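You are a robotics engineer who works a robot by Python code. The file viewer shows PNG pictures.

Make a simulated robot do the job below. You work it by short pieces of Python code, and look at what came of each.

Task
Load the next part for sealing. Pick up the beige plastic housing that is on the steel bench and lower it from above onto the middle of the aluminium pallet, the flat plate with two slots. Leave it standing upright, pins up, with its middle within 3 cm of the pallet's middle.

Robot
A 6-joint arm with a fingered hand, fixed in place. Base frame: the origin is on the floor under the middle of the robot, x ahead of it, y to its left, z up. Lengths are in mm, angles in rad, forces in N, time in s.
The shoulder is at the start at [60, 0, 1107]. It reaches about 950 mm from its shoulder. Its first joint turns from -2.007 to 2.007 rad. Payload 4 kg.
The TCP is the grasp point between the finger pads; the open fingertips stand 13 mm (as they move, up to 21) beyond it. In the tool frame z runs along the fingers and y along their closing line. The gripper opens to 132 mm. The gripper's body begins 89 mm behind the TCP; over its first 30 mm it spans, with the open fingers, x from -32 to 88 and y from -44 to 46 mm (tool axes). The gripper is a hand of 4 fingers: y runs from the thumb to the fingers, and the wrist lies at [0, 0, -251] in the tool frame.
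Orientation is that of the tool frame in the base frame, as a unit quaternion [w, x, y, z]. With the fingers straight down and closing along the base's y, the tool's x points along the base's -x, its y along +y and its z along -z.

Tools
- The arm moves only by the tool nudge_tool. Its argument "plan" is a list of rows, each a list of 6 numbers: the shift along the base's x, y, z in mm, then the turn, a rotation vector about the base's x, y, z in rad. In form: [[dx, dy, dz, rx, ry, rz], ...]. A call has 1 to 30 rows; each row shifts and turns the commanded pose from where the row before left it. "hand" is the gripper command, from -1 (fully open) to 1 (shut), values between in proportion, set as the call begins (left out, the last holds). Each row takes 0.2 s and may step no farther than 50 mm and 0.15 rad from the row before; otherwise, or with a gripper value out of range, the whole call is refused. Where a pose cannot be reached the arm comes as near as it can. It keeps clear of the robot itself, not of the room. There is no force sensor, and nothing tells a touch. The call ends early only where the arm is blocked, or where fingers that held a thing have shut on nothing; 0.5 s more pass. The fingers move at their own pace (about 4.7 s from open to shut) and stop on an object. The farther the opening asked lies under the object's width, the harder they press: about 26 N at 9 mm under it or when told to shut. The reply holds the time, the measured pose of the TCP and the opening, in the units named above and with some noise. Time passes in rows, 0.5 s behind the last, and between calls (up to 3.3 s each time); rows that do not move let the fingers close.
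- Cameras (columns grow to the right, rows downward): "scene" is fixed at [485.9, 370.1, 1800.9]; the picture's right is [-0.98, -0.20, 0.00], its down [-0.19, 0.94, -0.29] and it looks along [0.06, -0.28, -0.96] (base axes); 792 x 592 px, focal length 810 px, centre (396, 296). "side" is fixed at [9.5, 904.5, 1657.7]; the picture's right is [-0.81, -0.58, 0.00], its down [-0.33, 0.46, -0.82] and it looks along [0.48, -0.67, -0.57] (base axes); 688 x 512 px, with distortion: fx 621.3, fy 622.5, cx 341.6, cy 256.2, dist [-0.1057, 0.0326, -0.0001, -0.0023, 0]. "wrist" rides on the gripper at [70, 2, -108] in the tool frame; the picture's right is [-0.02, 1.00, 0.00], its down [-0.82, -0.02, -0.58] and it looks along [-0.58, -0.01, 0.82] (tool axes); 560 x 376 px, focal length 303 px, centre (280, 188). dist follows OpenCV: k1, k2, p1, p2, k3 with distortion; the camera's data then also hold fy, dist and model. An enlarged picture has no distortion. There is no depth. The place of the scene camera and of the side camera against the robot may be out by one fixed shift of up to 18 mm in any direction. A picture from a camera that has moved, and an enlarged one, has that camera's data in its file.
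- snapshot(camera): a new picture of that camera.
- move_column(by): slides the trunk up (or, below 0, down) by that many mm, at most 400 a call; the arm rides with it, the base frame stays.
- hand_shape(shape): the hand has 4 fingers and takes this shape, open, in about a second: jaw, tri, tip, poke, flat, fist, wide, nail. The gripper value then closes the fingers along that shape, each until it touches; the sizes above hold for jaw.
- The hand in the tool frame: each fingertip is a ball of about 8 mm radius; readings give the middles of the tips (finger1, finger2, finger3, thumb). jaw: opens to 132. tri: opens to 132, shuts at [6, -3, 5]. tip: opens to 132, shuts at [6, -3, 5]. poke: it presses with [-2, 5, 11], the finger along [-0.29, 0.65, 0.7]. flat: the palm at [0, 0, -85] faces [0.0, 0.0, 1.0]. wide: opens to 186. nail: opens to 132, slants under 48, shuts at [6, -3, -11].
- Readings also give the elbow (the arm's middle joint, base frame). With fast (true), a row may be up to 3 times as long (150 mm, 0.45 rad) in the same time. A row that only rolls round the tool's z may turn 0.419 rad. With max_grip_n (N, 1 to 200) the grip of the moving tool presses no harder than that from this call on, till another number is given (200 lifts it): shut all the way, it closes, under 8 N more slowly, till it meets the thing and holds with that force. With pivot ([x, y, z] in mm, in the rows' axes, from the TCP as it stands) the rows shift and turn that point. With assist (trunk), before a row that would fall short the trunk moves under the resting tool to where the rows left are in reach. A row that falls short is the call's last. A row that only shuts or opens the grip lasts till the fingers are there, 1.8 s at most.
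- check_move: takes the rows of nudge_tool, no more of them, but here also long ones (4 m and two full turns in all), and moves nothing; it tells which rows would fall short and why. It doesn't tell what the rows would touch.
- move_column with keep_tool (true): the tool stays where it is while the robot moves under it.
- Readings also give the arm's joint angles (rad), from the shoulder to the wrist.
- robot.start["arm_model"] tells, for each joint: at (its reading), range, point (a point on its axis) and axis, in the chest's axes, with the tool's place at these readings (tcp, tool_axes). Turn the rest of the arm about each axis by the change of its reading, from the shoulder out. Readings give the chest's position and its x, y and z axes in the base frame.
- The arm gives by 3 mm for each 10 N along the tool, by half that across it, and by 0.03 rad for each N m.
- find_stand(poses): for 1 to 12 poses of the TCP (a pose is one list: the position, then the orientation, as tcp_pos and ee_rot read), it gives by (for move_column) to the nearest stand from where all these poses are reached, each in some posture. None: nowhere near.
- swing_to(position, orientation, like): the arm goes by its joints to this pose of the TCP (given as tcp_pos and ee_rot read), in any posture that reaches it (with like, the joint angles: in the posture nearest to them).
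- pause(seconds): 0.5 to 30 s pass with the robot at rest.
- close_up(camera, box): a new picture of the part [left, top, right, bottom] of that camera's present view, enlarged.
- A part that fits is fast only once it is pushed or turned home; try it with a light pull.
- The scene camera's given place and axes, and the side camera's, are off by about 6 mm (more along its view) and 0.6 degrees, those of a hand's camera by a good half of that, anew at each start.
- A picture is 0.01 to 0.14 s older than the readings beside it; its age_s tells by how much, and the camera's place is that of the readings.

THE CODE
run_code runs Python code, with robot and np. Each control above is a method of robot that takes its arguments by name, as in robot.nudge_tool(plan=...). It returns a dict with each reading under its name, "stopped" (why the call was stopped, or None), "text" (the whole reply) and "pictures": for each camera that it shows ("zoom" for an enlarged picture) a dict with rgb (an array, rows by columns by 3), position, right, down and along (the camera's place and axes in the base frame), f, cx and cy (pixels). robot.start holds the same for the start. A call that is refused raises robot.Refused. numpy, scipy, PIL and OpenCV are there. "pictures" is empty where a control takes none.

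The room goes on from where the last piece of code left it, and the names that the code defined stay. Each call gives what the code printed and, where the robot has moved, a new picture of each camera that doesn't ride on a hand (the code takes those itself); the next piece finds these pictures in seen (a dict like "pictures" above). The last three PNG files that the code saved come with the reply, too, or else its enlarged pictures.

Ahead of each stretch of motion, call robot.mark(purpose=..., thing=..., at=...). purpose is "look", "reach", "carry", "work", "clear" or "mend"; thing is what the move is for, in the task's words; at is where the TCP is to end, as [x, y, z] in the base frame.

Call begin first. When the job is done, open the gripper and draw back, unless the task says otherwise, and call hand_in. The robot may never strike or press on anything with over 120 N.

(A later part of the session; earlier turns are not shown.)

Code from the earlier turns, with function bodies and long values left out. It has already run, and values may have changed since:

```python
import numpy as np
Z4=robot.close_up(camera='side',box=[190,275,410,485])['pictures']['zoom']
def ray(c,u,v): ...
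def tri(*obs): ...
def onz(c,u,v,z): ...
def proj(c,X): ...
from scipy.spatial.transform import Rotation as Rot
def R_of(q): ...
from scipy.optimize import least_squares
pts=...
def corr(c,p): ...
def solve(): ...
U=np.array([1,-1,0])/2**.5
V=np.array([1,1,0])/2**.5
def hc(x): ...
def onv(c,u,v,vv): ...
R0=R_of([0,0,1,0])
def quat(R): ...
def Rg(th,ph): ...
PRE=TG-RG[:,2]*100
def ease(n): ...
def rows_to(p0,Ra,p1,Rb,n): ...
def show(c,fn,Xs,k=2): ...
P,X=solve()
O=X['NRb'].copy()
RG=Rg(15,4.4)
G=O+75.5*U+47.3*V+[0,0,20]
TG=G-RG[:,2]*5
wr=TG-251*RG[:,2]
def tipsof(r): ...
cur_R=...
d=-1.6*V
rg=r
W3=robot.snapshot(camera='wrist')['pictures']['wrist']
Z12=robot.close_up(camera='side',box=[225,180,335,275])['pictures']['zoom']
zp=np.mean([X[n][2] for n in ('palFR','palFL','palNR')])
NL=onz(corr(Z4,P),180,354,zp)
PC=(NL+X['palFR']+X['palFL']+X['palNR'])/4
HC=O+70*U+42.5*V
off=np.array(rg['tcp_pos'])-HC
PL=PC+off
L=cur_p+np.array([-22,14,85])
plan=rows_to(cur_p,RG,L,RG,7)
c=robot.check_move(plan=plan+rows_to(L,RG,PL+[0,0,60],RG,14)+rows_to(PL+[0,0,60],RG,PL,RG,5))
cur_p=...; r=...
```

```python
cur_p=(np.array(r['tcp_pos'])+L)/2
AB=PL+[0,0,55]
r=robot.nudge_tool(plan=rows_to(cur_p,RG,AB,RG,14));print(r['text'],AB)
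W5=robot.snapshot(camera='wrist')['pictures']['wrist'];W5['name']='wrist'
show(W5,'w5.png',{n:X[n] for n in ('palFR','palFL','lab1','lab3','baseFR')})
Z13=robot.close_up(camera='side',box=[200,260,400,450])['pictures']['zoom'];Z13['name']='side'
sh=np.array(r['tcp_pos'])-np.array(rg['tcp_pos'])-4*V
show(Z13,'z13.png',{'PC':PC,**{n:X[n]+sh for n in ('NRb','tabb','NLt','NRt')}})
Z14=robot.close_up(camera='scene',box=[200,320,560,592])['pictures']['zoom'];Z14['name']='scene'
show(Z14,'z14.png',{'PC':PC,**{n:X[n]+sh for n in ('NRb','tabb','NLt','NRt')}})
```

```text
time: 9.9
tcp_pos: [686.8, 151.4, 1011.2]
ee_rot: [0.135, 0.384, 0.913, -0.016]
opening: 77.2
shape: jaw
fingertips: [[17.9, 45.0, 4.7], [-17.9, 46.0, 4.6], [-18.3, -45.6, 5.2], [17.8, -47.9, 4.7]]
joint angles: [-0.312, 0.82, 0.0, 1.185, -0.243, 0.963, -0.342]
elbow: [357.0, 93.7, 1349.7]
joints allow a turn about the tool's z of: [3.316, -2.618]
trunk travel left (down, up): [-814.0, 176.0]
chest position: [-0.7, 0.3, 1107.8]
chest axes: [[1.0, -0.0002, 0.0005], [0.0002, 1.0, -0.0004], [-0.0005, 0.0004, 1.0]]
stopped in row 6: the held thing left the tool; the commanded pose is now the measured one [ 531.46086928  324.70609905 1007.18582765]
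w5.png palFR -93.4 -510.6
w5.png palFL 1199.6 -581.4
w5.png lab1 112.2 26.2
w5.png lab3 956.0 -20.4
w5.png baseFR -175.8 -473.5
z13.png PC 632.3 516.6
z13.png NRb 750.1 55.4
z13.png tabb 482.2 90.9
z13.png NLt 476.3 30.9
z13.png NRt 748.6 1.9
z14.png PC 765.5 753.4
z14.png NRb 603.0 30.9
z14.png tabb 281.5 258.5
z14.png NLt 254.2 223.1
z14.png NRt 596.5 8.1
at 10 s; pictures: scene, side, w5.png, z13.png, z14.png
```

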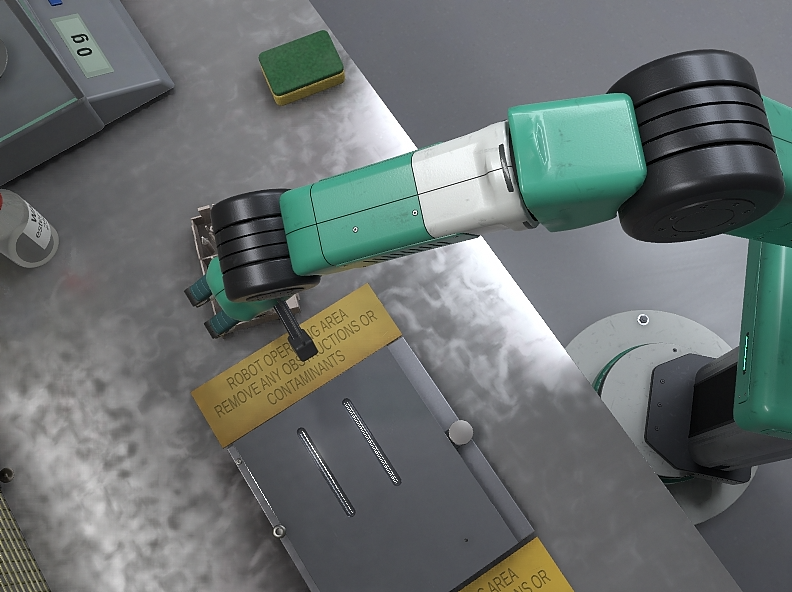

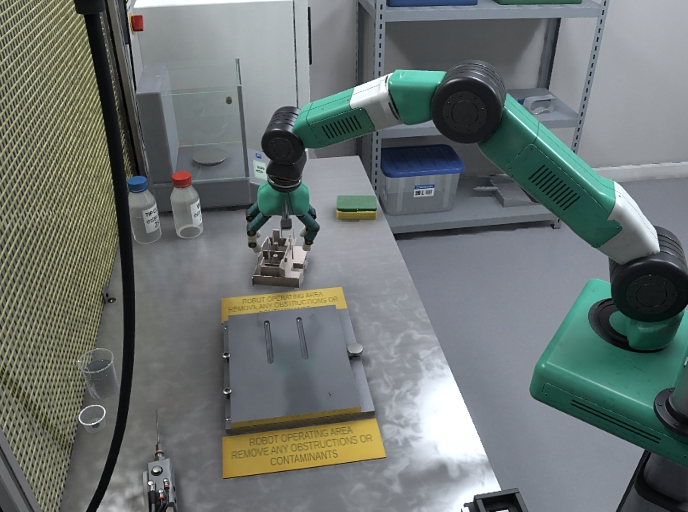

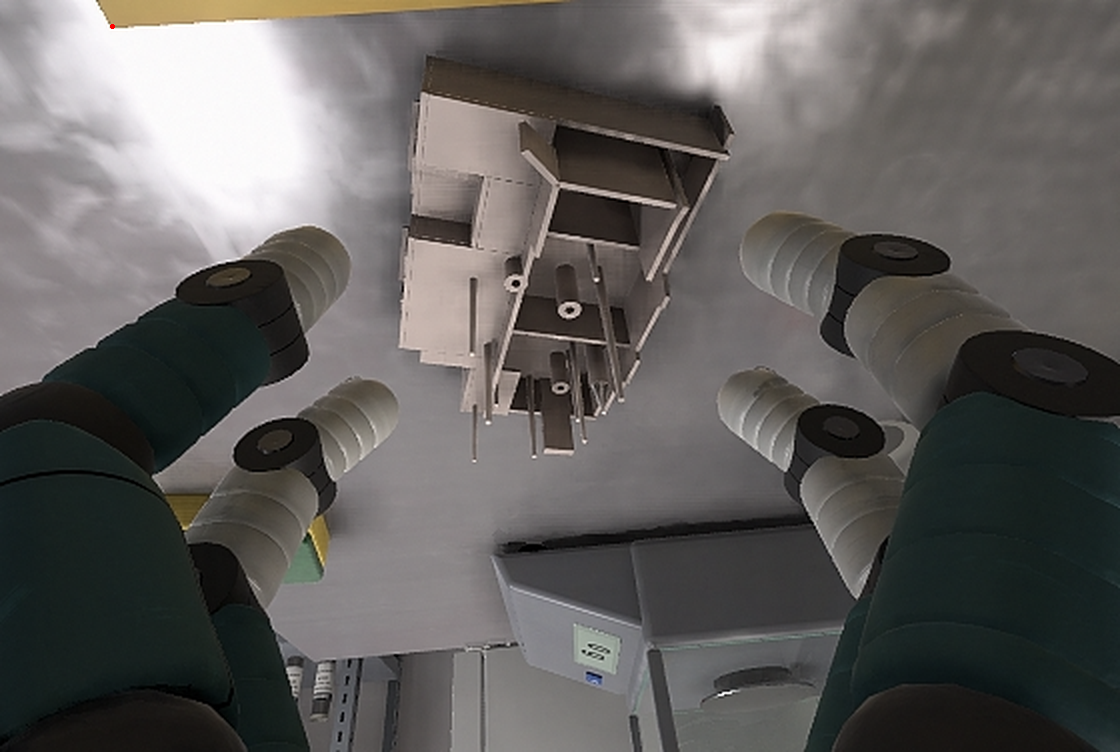

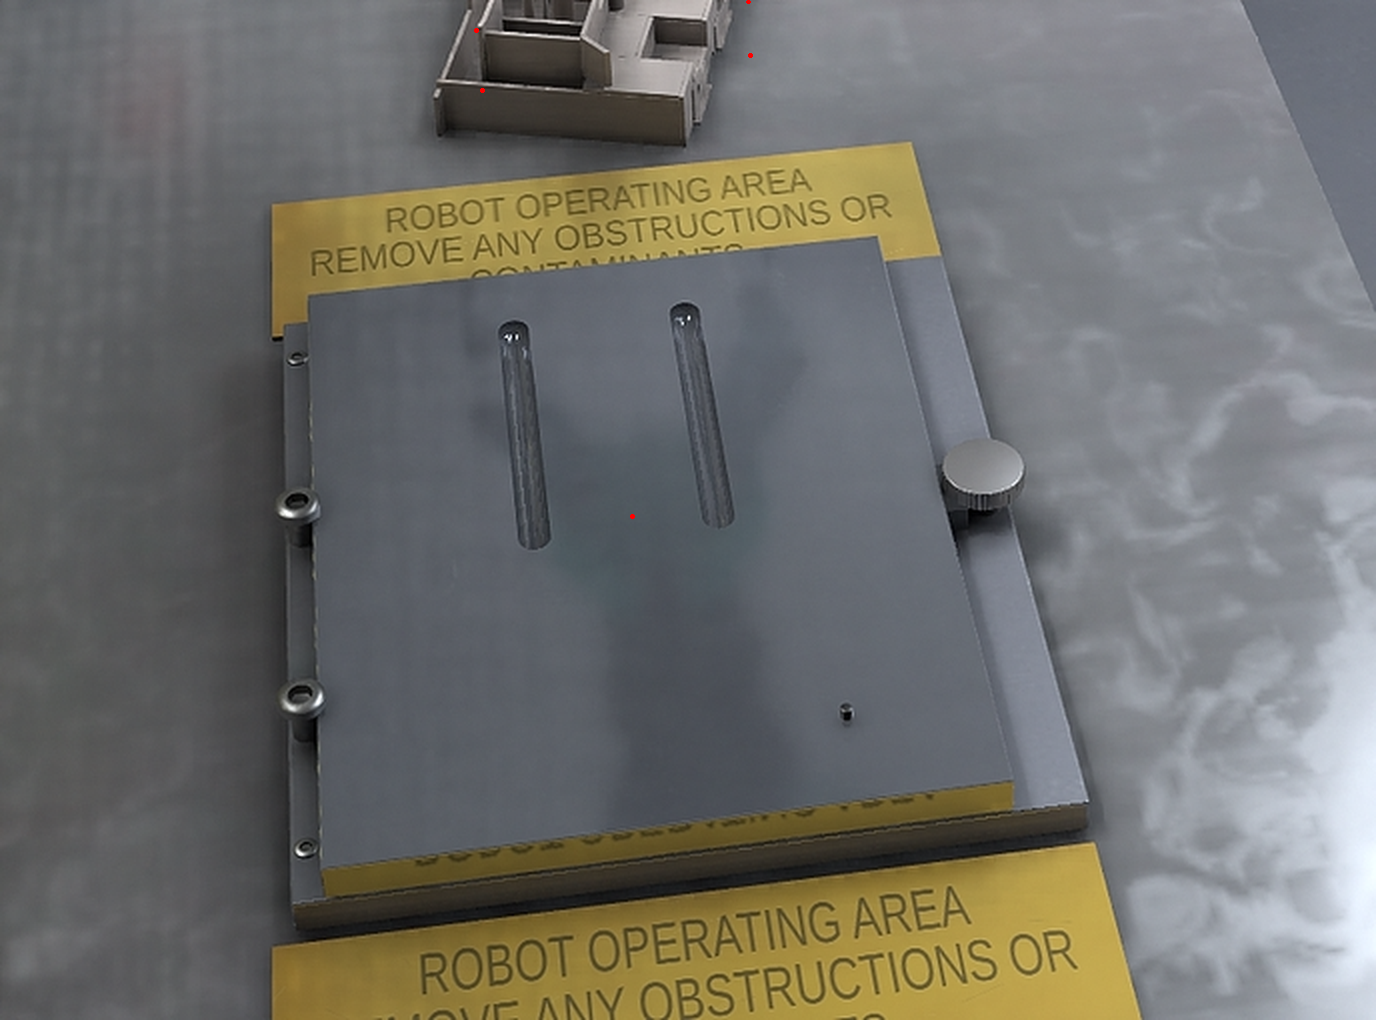

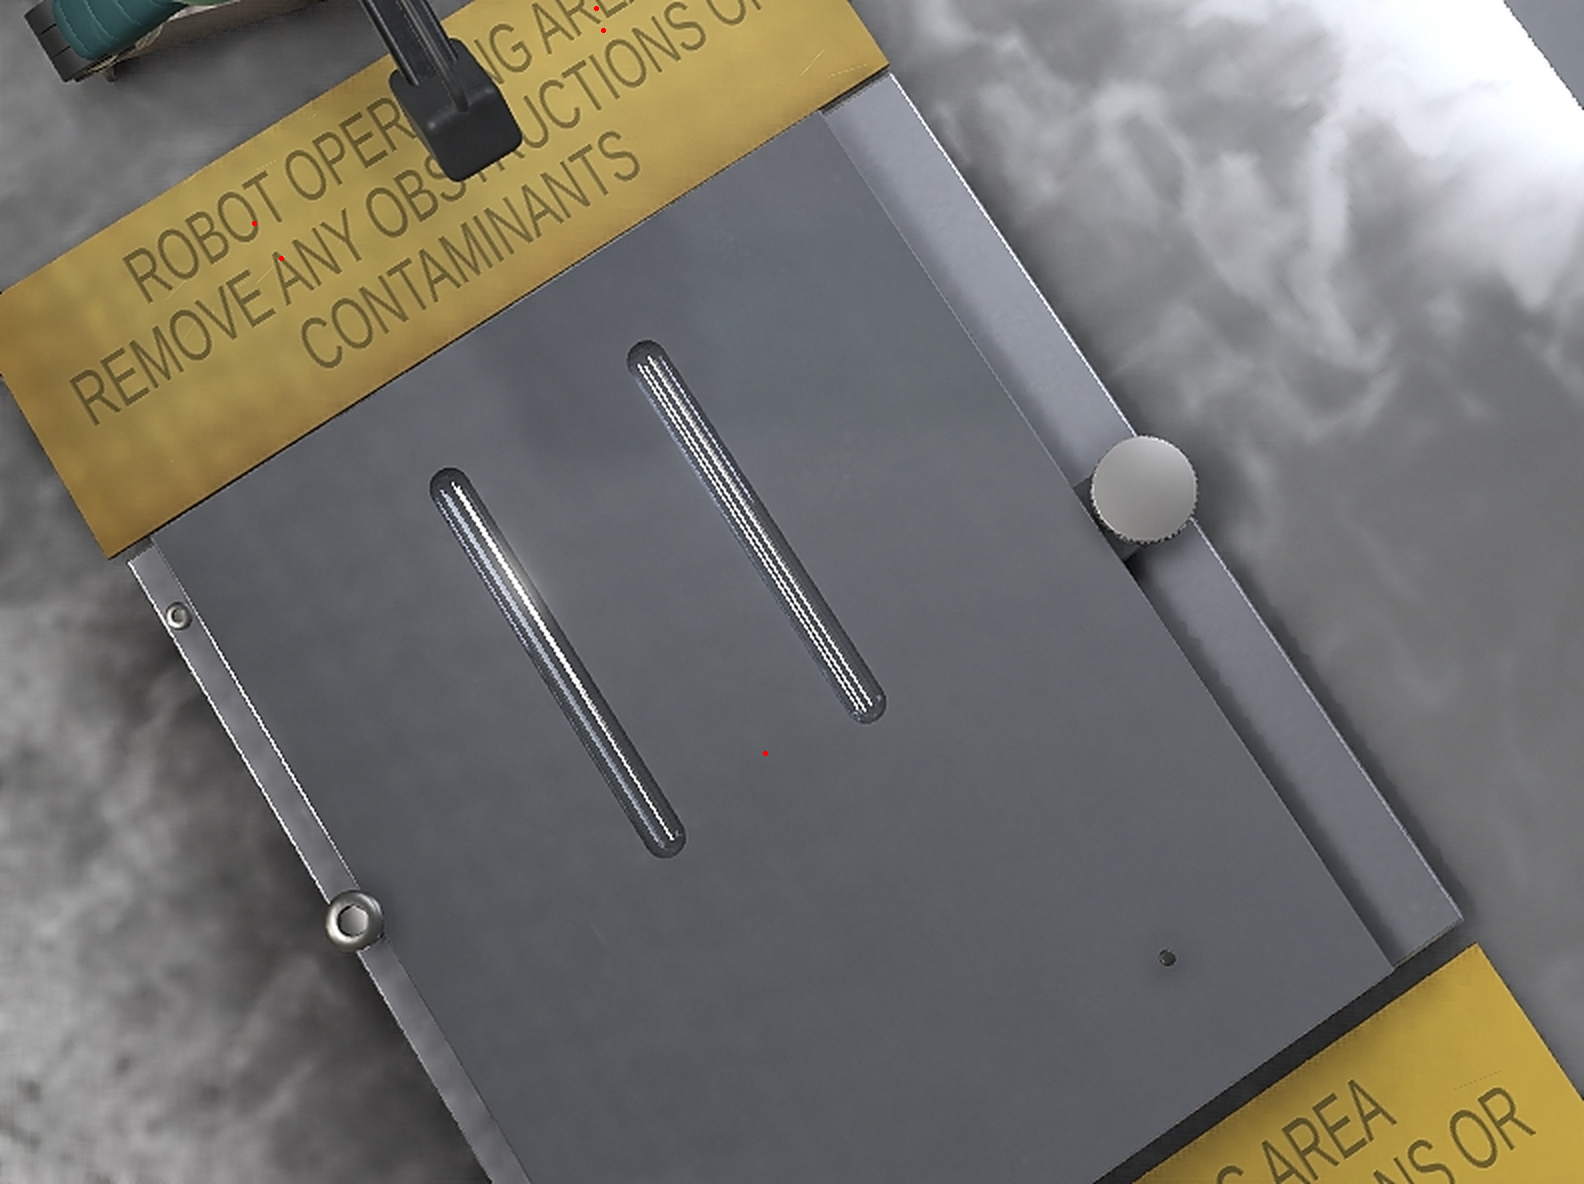

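```python
model={n:np.array([(X[n]-O)@U,(X[n]-O)@V,(X[n]-O)[2]]) for n in list(pts)[:12]+['platNR','Lw1','Lw2']}
Z15=robot.close_up(camera='wrist',box=[180,15,390,240])['pictures']['zoom'];Z15['name']='wrist'
Z16=robot.close_up(camera='side',box=[230,215,335,300])['pictures']['zoom'];Z16['name']='side'
obs=[('pin far',W5,474/2,460/2),('pin plat',W5,472/2,353/2),('pin near',W5,621/2,400/2),('boss',W5,569/2,309/2),('boss2',W5,514/2,283/2),('NLt',W5,728/2,158/2),('NRt',W5,421/2,92/2),('NRb',W5,427/2,56/2),('platFR',W5,399/2,347/2),('platNR',W5,409/2,238/2),
('NRb',Z13,685/2,146/2),('NRt',Z13,686/2,97/2),('tabb',Z13,438/2,137/2)]
def fit(obs,x0,flat=False):
    def T(x):
        Rm=Rot.from_euler('ZYX',[x[3],0 if flat else x[4],0 if flat else x[5]],degrees=True).as_matrix();return x[:3],Rm
    def res(x):
        t,Rm=T(x);return np.concatenate([(proj(corr(c,P),t+Rm@model[n])-[u,v]) for n,c,u,v in obs])
    o=least_squares(res,x0,loss='soft_l1');print(o.x.round(2),o.fun.round(1));return T(o.x)+(o.x,)
fit(obs,[660,110,903,-55,0,0])
t2,R2,x2=fit(obs,[660,110,903,-55,0,0],True)
show(Z15,'z15.png',{n:t2+R2@m for n,m in model.items()})
show(Z16,'z16.png',{n:t2+R2@m for n,m in model.items()})
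g=t2+R2@[75,47,13];print(g,np.hypot(g[0]-60,g[1]))
```

```text
[654.65 139.28 902.66 -61.3    0.36   0.08] [ 0.  -0.3 -0.5 -0.  -0.2  0.   0.1  0.7  0.6  0.1 -0.2 -1.2  0.8 -0.3
  0.4  0.4  0.2 -0.1 -0.  -0.5  1.1 -0.4 -0.6 -0.2  1.8 -0.6]
[654.76 139.15 902.39 -61.37   0.     0.  ] [-0.   0.2 -0.4 -0.1 -0.1 -0.1  0.   0.8  0.6  0.1 -0.4 -1.3  1.  -0.5
  0.5  0.5  0.1  0.2 -0.  -0.4  1.1 -0.3 -0.6  0.   1.9 -0.4]
z15.png pin far 399.4 719.1
z15.png pin plat 394.8 539.5
z15.png pin near 644.9 618.1
z15.png boss 558.3 469.0
z15.png boss2 468.4 423.1
z15.png FLt 600.6 650.2
z15.png NLt 822.6 209.6
z15.png NRt 314.2 102.0
z15.png NRb 322.5 45.1
z15.png tabb 805.5 128.0
z15.png platFR 274.4 530.5
z15.png FRt 376.1 636.5
z15.png platNR 290.7 346.2
z15.png Lw1 727.3 448.2
z15.png Lw2 676.3 552.4
z16.png pin far 822.4 156.7
z16.png pin plat 810.2 356.0
z16.png pin near 515.5 274.4
z16.png boss 610.4 484.6
z16.png boss2 729.6 507.5
z16.png FLt 516.3 267.8
z16.png NLt 332.6 724.8
z16.png NRt 886.1 758.9
z16.png NRb 891.7 868.4
z16.png tabb 336.5 847.4
z16.png platFR 990.5 407.4
z16.png FRt 866.4 280.7
z16.png platNR 938.2 584.7
z16.png Lw1 398.3 499.6
z16.png Lw2 442.0 384.3
[731.94827326  95.84226569 915.38510999] 678.7490123956969
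at 10 s; pictures: z15.png, z16.png
```

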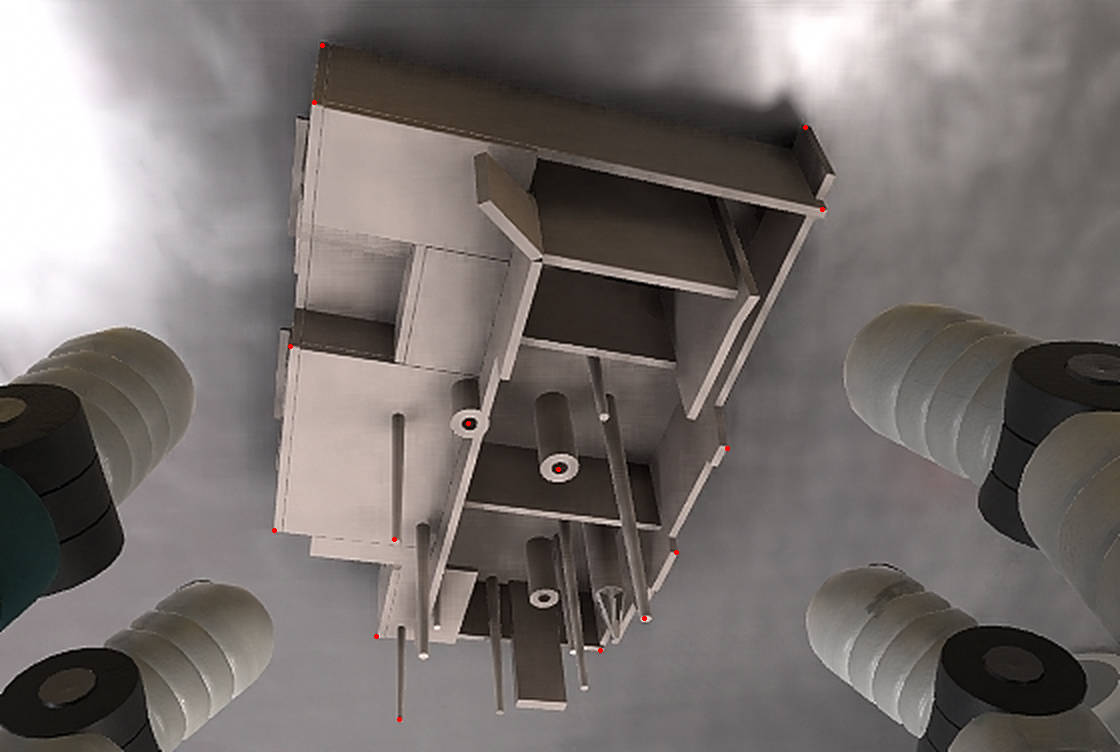

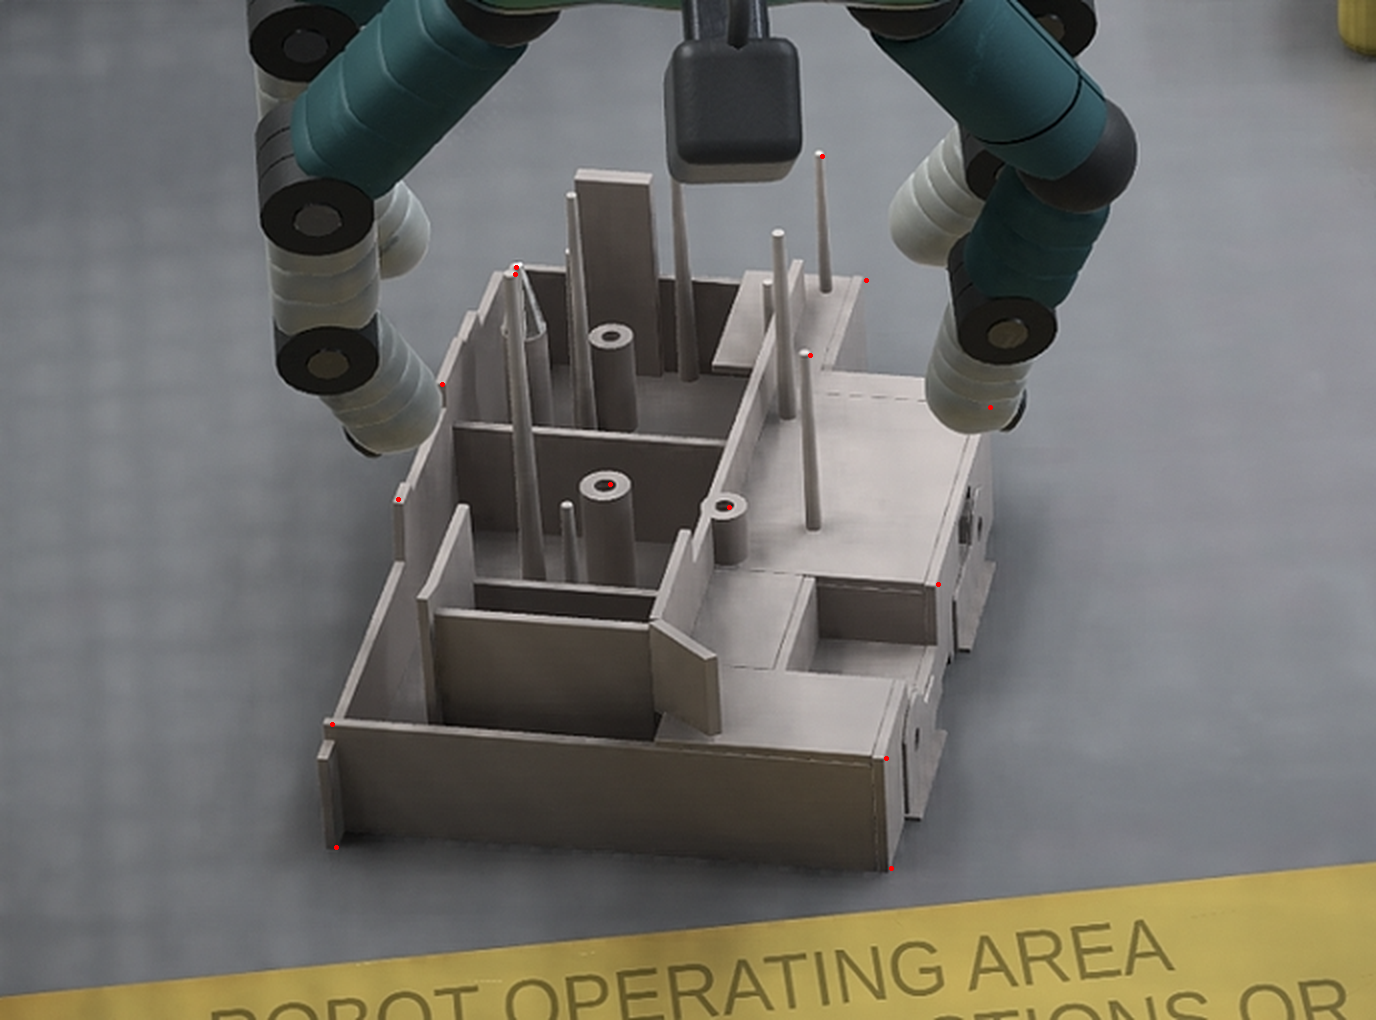

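```python
def hc2(x): return (R2.T@(x-t2)).round(1)
RV=Rot.from_rotvec([0,0,np.radians(x2[3])]).as_matrix()@R0
TG2=t2+R2@[76,48,12.5]+[0,0,5]
p0=np.array(r['tcp_pos']);Ra=R_of(r['ee_rot'])
def sm(s,a,b): 
    s=np.clip((s-a)/(b-a),0,1);return (1-np.cos(np.pi*s))/2
d0=R2.T@(p0-TG2);print(d0)
Ry=Rot.from_rotvec([0,0,-np.pi/4]).as_matrix()@R0
lean=Rot.from_matrix(Ry.T@Ra).as_rotvec()
poses=[]
for s in np.linspace(0,1,18):
    d=d0*[1-sm(s,0,.8),1-sm(s,0,.5),1-sm(s,.3,1)]
    yaw=-45+(x2[3]+45)*sm(s,0,.5)
    Rm=Rot.from_rotvec([0,0,np.radians(yaw)]).as_matrix()@R0@Rot.from_rotvec(lean*(1-sm(s,0,.85))).as_matrix()
    poses.append((TG2+R2@d,Rm))
def rows_of(poses):
    return [[float(a) for a in np.r_[b[0]-a[0],Rot.from_matrix(b[1]@a[1].T).as_rotvec()]] for a,b in zip(poses,poses[1:])]
plan=rows_of(poses)
ok=True
for i,(p,Rm) in enumerate(poses):
    op=min(117,77+28*0.2*i)
    T=[hc2(p+Rm@[sx*18,sy*(op/2+8),5]) for sx in(1,-1) for sy in (1,-1)]
    for t in T:
        if t[2]<84 and -14<t[1]<108: ok=False;print('near',i,t)
c=robot.check_move(plan=plan);print(c['text'],ok)
if ok and 'every row is in reach' in c['text']:
    robot.mark(purpose='mend',thing='beige plastic housing',at=[float(a) for a in TG2])
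    r=robot.nudge_tool(plan=plan,hand=-0.8);print(r['text']);print(TG2,quat(RV))
    for t in tipsof(r): print(hc2(t))
    W6=robot.snapshot(camera='wrist')['pictures']['wrist'];W6['name']='wrist'
    show(W6,'w6.png',{n:t2+R2@model[n] for n in ('pin far','pin plat','pin near','boss','boss2','platFR','platNR','FLt')})
    Z17=robot.close_up(camera='side',box=[230,215,335,300])['pictures']['zoom'];Z17['name']='side'
    show(Z17,'z17.png',{})
```

```text
[-71.39823401 -14.00450184  91.31489001]
every row is in reach
fingertips at the last pose, as now bent (base frame): [[766.0, 133.0, 915.0], [784.0, 101.0, 915.0], [703.0, 57.0, 915.0], [684.0, 87.0, 915.0]] True
time: 13.8
tcp_pos: [734.4, 94.2, 920.4]
ee_rot: [0.0, 0.511, 0.86, 0.0]
opening: 118.9
shape: jaw
fingertips: [[18.0, 67.4, 4.1], [-18.0, 67.0, 5.1], [-18.6, -66.3, 5.7], [18.0, -68.6, 6.2]]
joint angles: [-0.14, 1.23, 0.0, 0.567, 0.0, 1.342, -0.36]
elbow: [437.2, 53.7, 1200.9]
joints allow a turn about the tool's z of: [3.316, -2.618]
trunk travel left (down, up): [-814.0, 176.0]
chest position: [-0.1, -0.0, 1107.8]
chest axes: [[1.0, 0.0, -0.0001], [0.0, 1.0, 0.0], [0.0001, 0.0, 1.0]]
[733.30517407  95.44374319 919.88510999] [0.0, 0.5102993450317344, 0.8599968479361904, 0.0]
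[ 59.7 115.8  13.9]
[ 95.7 115.3  12.9]
[ 96.1 -18.   12.3]
[ 59.5 -20.2  11.8]
w6.png pin far 515.5 672.5
w6.png pin plat 384.5 432.5
w6.png pin near 777.6 499.2
w6.png boss 637.1 341.0
w6.png boss2 493.2 282.4
w6.png platFR 354.0 469.1
w6.png platNR 281.7 236.7
w6.png FLt 749.4 561.5
at 14 s; pictures: scene, side, w6.png, z17.png
```

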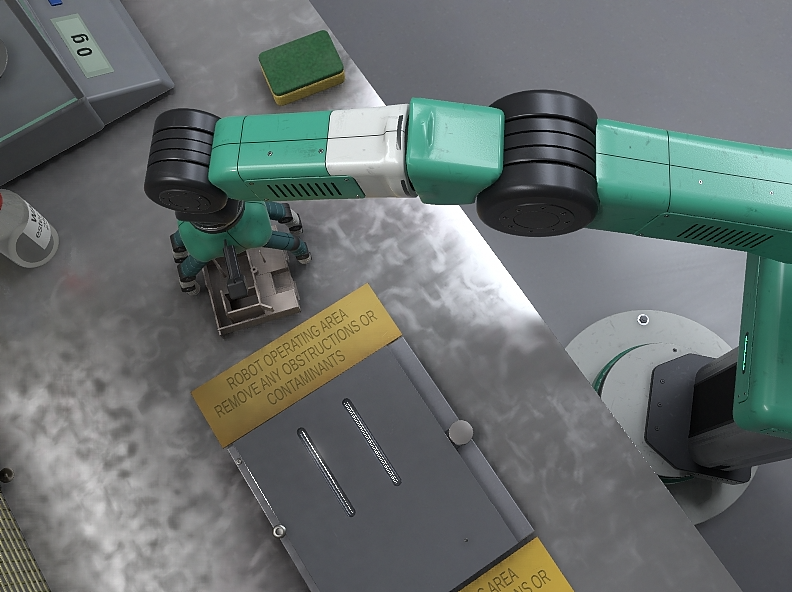

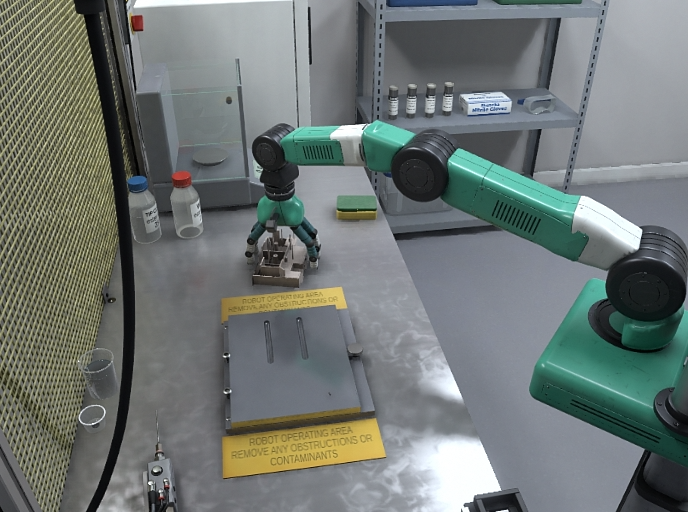

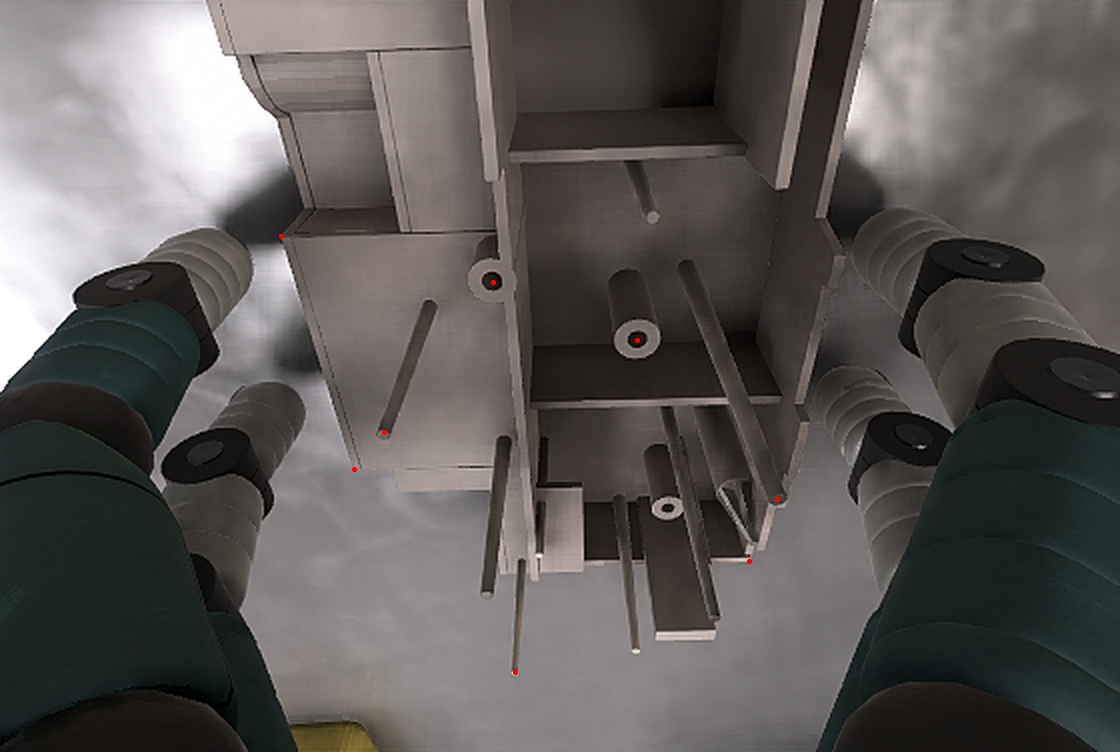

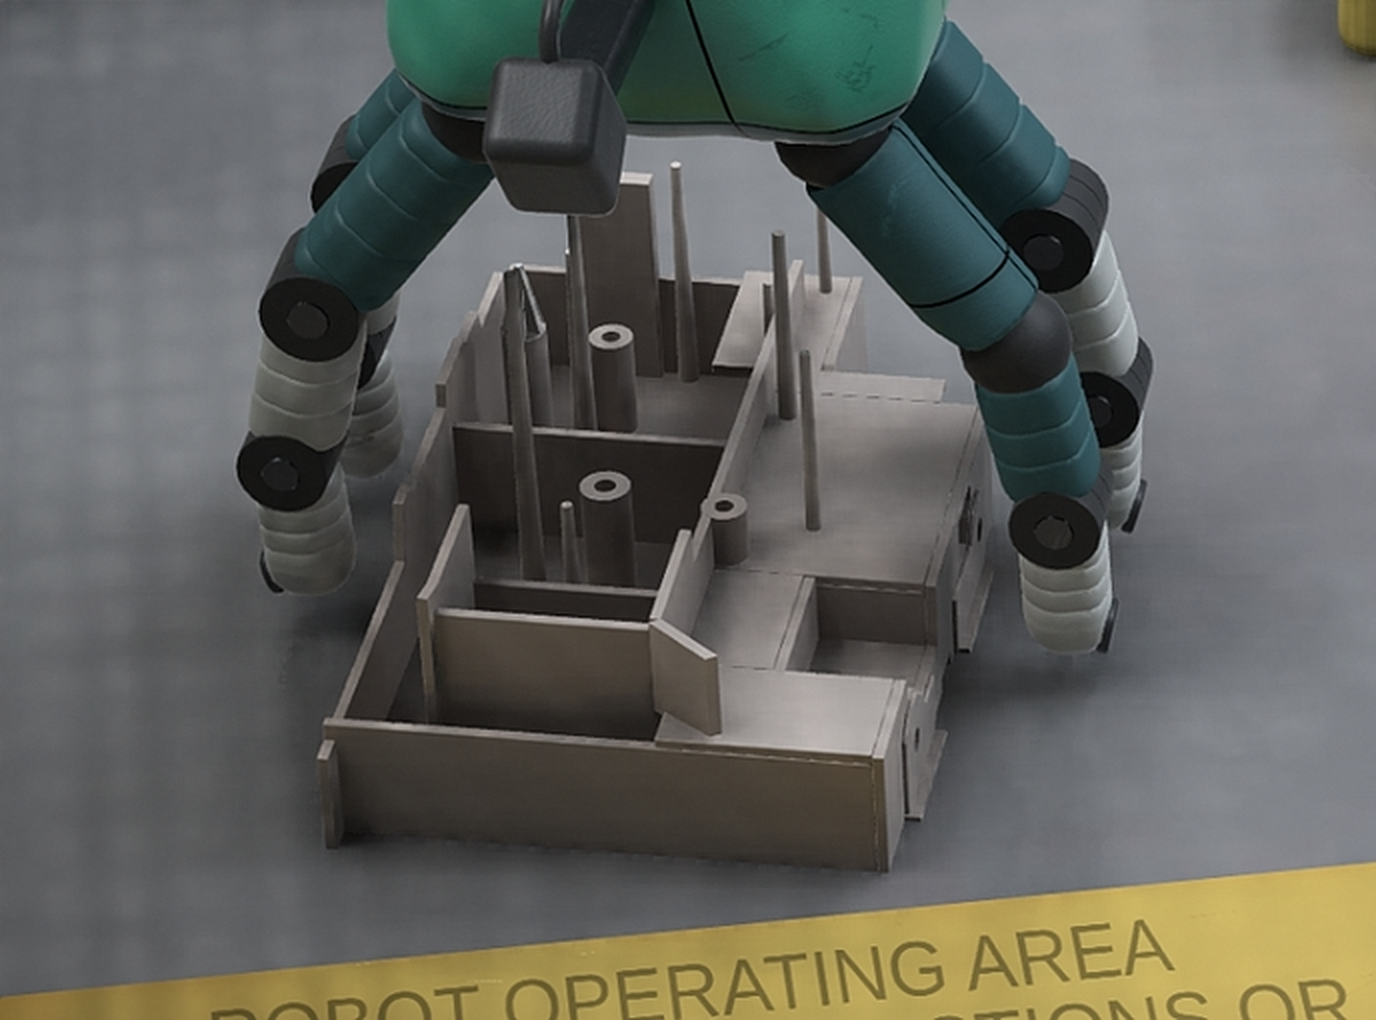

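```python
d=R2@[-1.2,0,-0.5]
r=robot.nudge_tool(plan=[[float(d[0]),float(d[1]),float(d[2]),0,0,0]]+[[0]*6]*5,hand=1,max_grip_n=200);print(r['text'])
for t in tipsof(r): print(hc2(t))
rg2=r
W7=robot.snapshot(camera='wrist')['pictures']['wrist'];W7['name']='wrist'
show(W7,'w7.png',{n:t2+R2@model[n] for n in ('pin far','pin plat','pin near','boss','boss2','platFR','platNR','FLt')})
Z18=robot.close_up(camera='side',box=[230,215,335,300])['pictures']['zoom'];Z18['name']='side'
show(Z18,'z18.png',{})
```

```text
time: 15.4
tcp_pos: [733.4, 95.3, 918.1]
ee_rot: [0.0, 0.511, 0.86, 0.0]
opening: 92.0
shape: jaw
fingertips: [[17.8, 52.0, 4.7], [-18.3, 53.9, 5.0], [-17.8, -53.4, 4.2], [18.5, -54.1, 4.5]]
joint angles: [-0.141, 1.23, 0.0, 0.571, 0.0, 1.34, -0.358]
elbow: [437.2, 53.7, 1200.9]
joints allow a turn about the tool's z of: [3.316, -2.618]
trunk travel left (down, up): [-814.0, 176.0]
chest position: [-0.1, -0.0, 1107.8]
chest axes: [[1.0, 0.0, -0.0001], [0.0, 1.0, 0.0], [0.0001, 0.0, 1.0]]
[ 58.4 100.   11. ]
[ 94.5 101.9  10.7]
[93.9 -5.4 11.5]
[57.6 -6.1 11.2]
w7.png pin far 514.4 683.4
w7.png pin plat 384.1 453.0
w7.png pin near 772.5 520.4
w7.png boss 634.7 356.1
w7.png boss2 491.7 300.9
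w7.png platFR 353.9 481.3
w7.png platNR 282.0 254.7
w7.png FLt 746.9 571.0
at 15 s; pictures: scene, side, w7.png, z18.png
```

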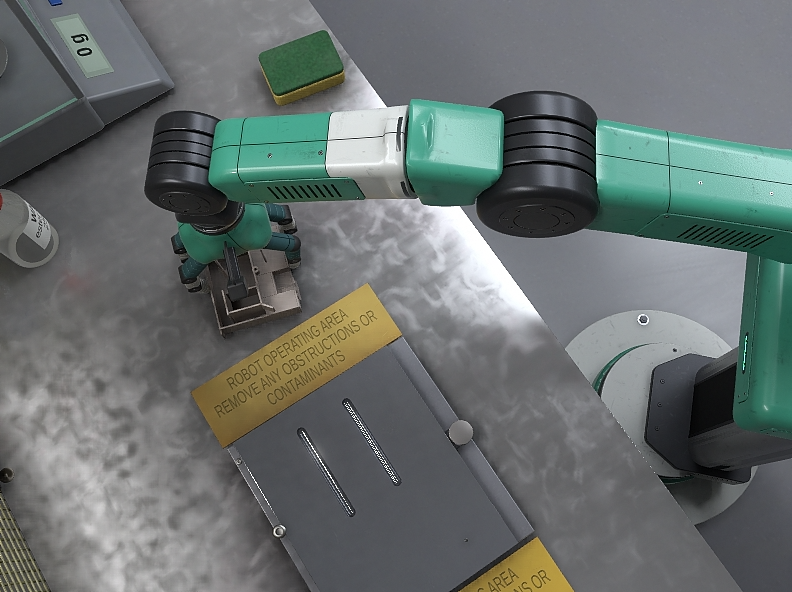

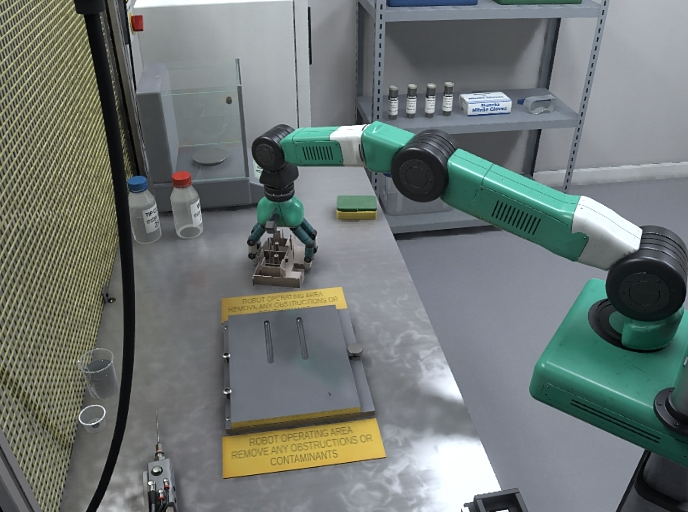

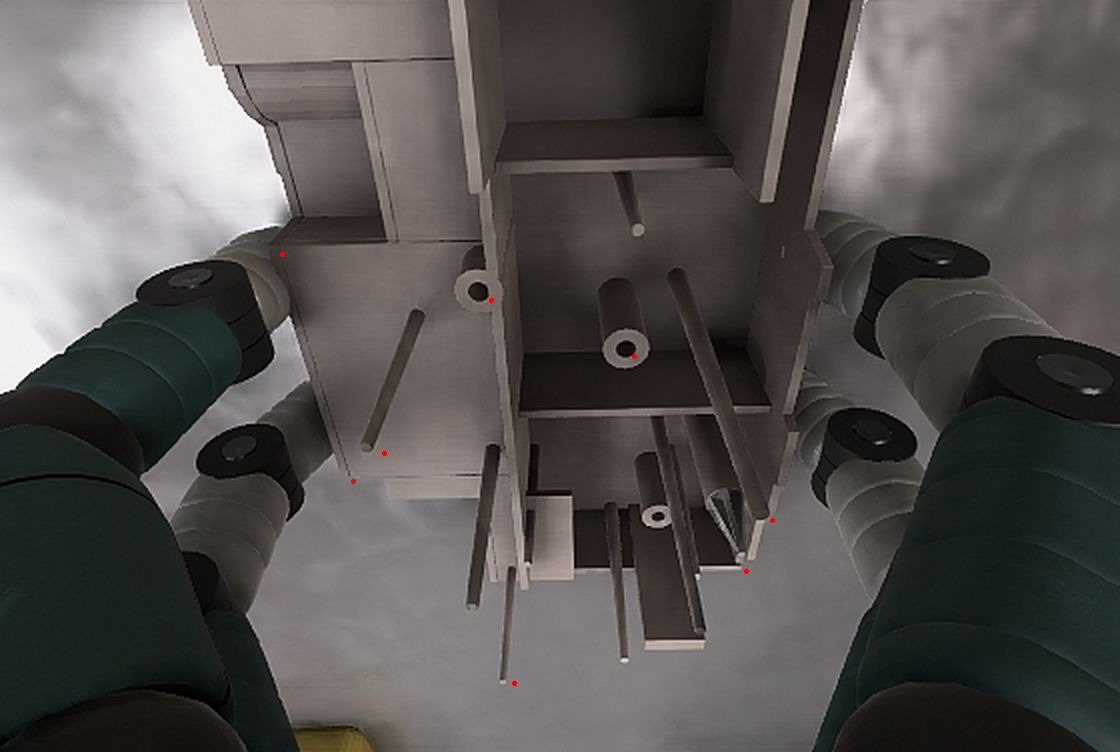

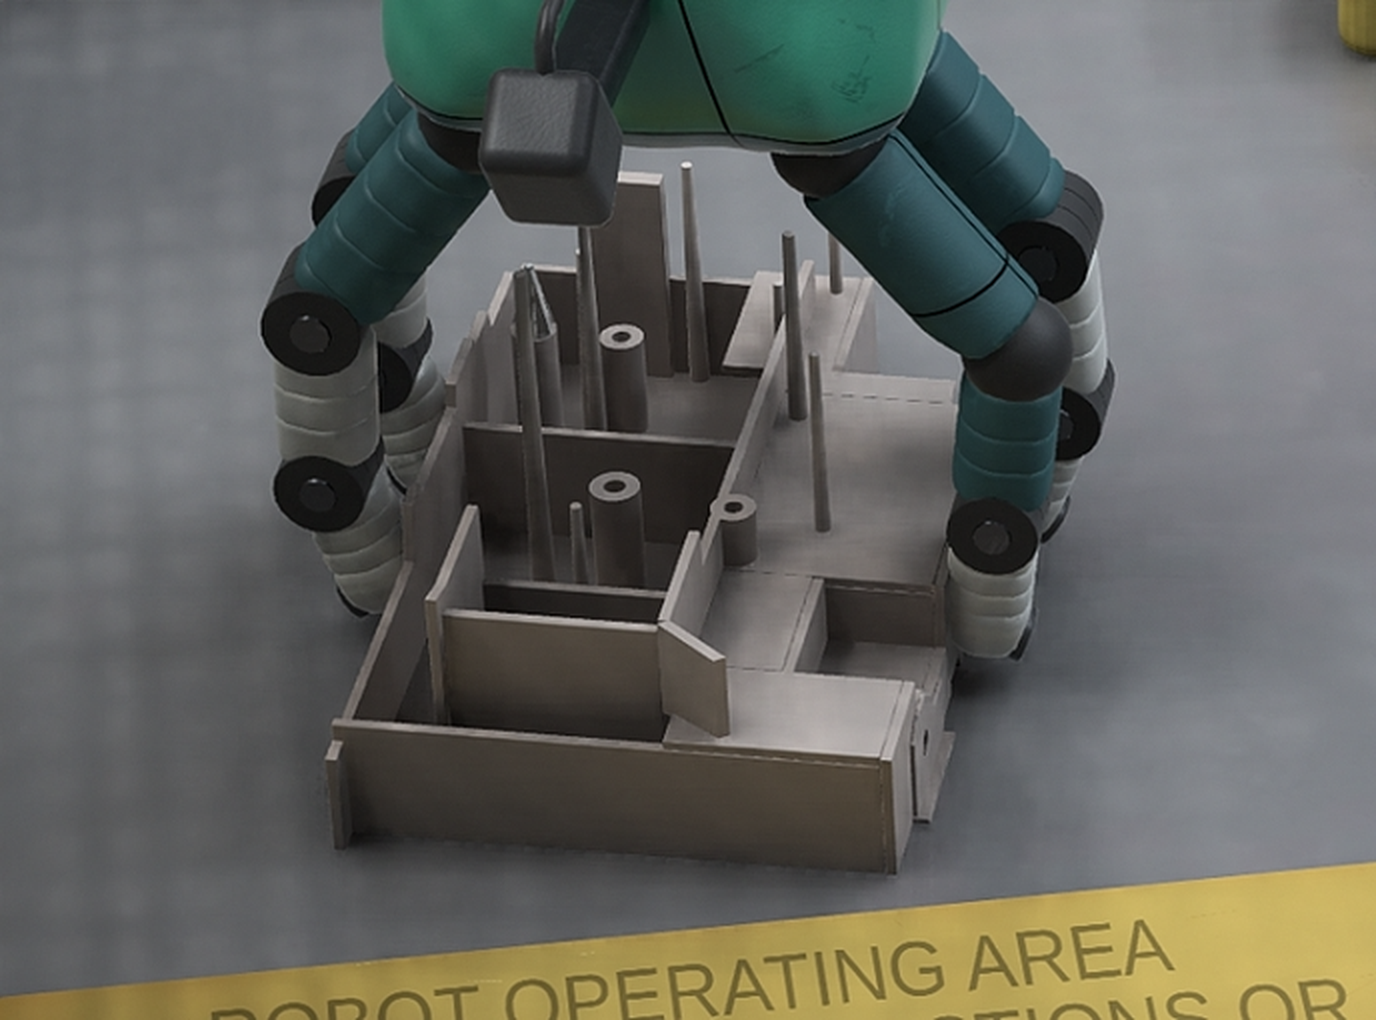

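```python
p0=np.array(rg2['tcp_pos'])+[0,0,.4]
HC2=t2+R2@[70,45,0]
dyaw=np.radians(-45-x2[3])
Rz=Rot.from_rotvec([0,0,dyaw]).as_matrix()
PL2=PC+Rz@(p0-HC2);print(PL2)
AB2=PL2+[0,0,50]
poses=[]
for s in np.linspace(0,1,27):
    k=sm(s,.08,1)
    p=p0+(AB2-p0)*[k,k,sm(s,0,.36)]
    poses.append((p,Rot.from_rotvec([0,0,dyaw*sm(s,.2,1)]).as_matrix()@RV))
plan=rows_of(poses)
c=robot.check_move(plan=plan);print(c['text'])
if 'every row is in reach' in c['text']:
    robot.mark(purpose='carry',thing='beige plastic housing',at=[float(a) for a in PL2])
    r=robot.nudge_tool(plan=plan);print(r['text'],AB2)
    W8=robot.snapshot(camera='wrist')['pictures']['wrist'];W8['name']='wrist'
    show(W8,'w8.png',{})
    Z19=robot.close_up(camera='side',box=[200,260,400,450])['pictures']['zoom'];Z19['name']='side'
    show(Z19,'z19.png',{'PC':PC,**{n:np.array(r['tcp_pos'])+Rz@(t2+R2@(model[n]-[0,1.7,0])-p0) for n in ('NRb','tabb','NLt','NRt')}})
```

```text
[531.83658668 323.37293844 943.32194861]
every row is in reach
fingertips at the last pose, as now bent (base frame): [[557.0, 374.0, 989.0], [583.0, 349.0, 989.0], [507.0, 273.0, 989.0], [482.0, 298.0, 989.0]]
time: 21.1
tcp_pos: [532.9, 323.3, 994.6]
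ee_rot: [-0.002, 0.384, 0.923, 0.0]
opening: 87.0
shape: jaw
fingertips: [[18.0, 51.5, 4.1], [-17.4, 51.8, 4.3], [-17.8, -53.4, 4.2], [18.6, -54.0, 4.9]]
joint angles: [-0.602, 0.759, 0.0, 1.34, 0.002, 1.044, -0.183]
elbow: [304.2, 166.9, 1364.3]
joints allow a turn about the tool's z of: [3.142, -2.793]
trunk travel left (down, up): [-814.0, 176.0]
chest position: [-0.1, 0.1, 1107.8]
chest axes: [[1.0, 0.0, -0.0001], [0.0, 1.0, 0.0], [0.0001, 0.0, 1.0]] [531.83658668 323.37293844 993.32194861]
z19.png PC 632.3 516.6
z19.png NRb 801.1 534.9
z19.png tabb 482.1 585.7
z19.png NLt 475.1 518.4
z19.png NRt 800.1 477.9
at 21 s; pictures: scene, side, w8.png, z19.png
```

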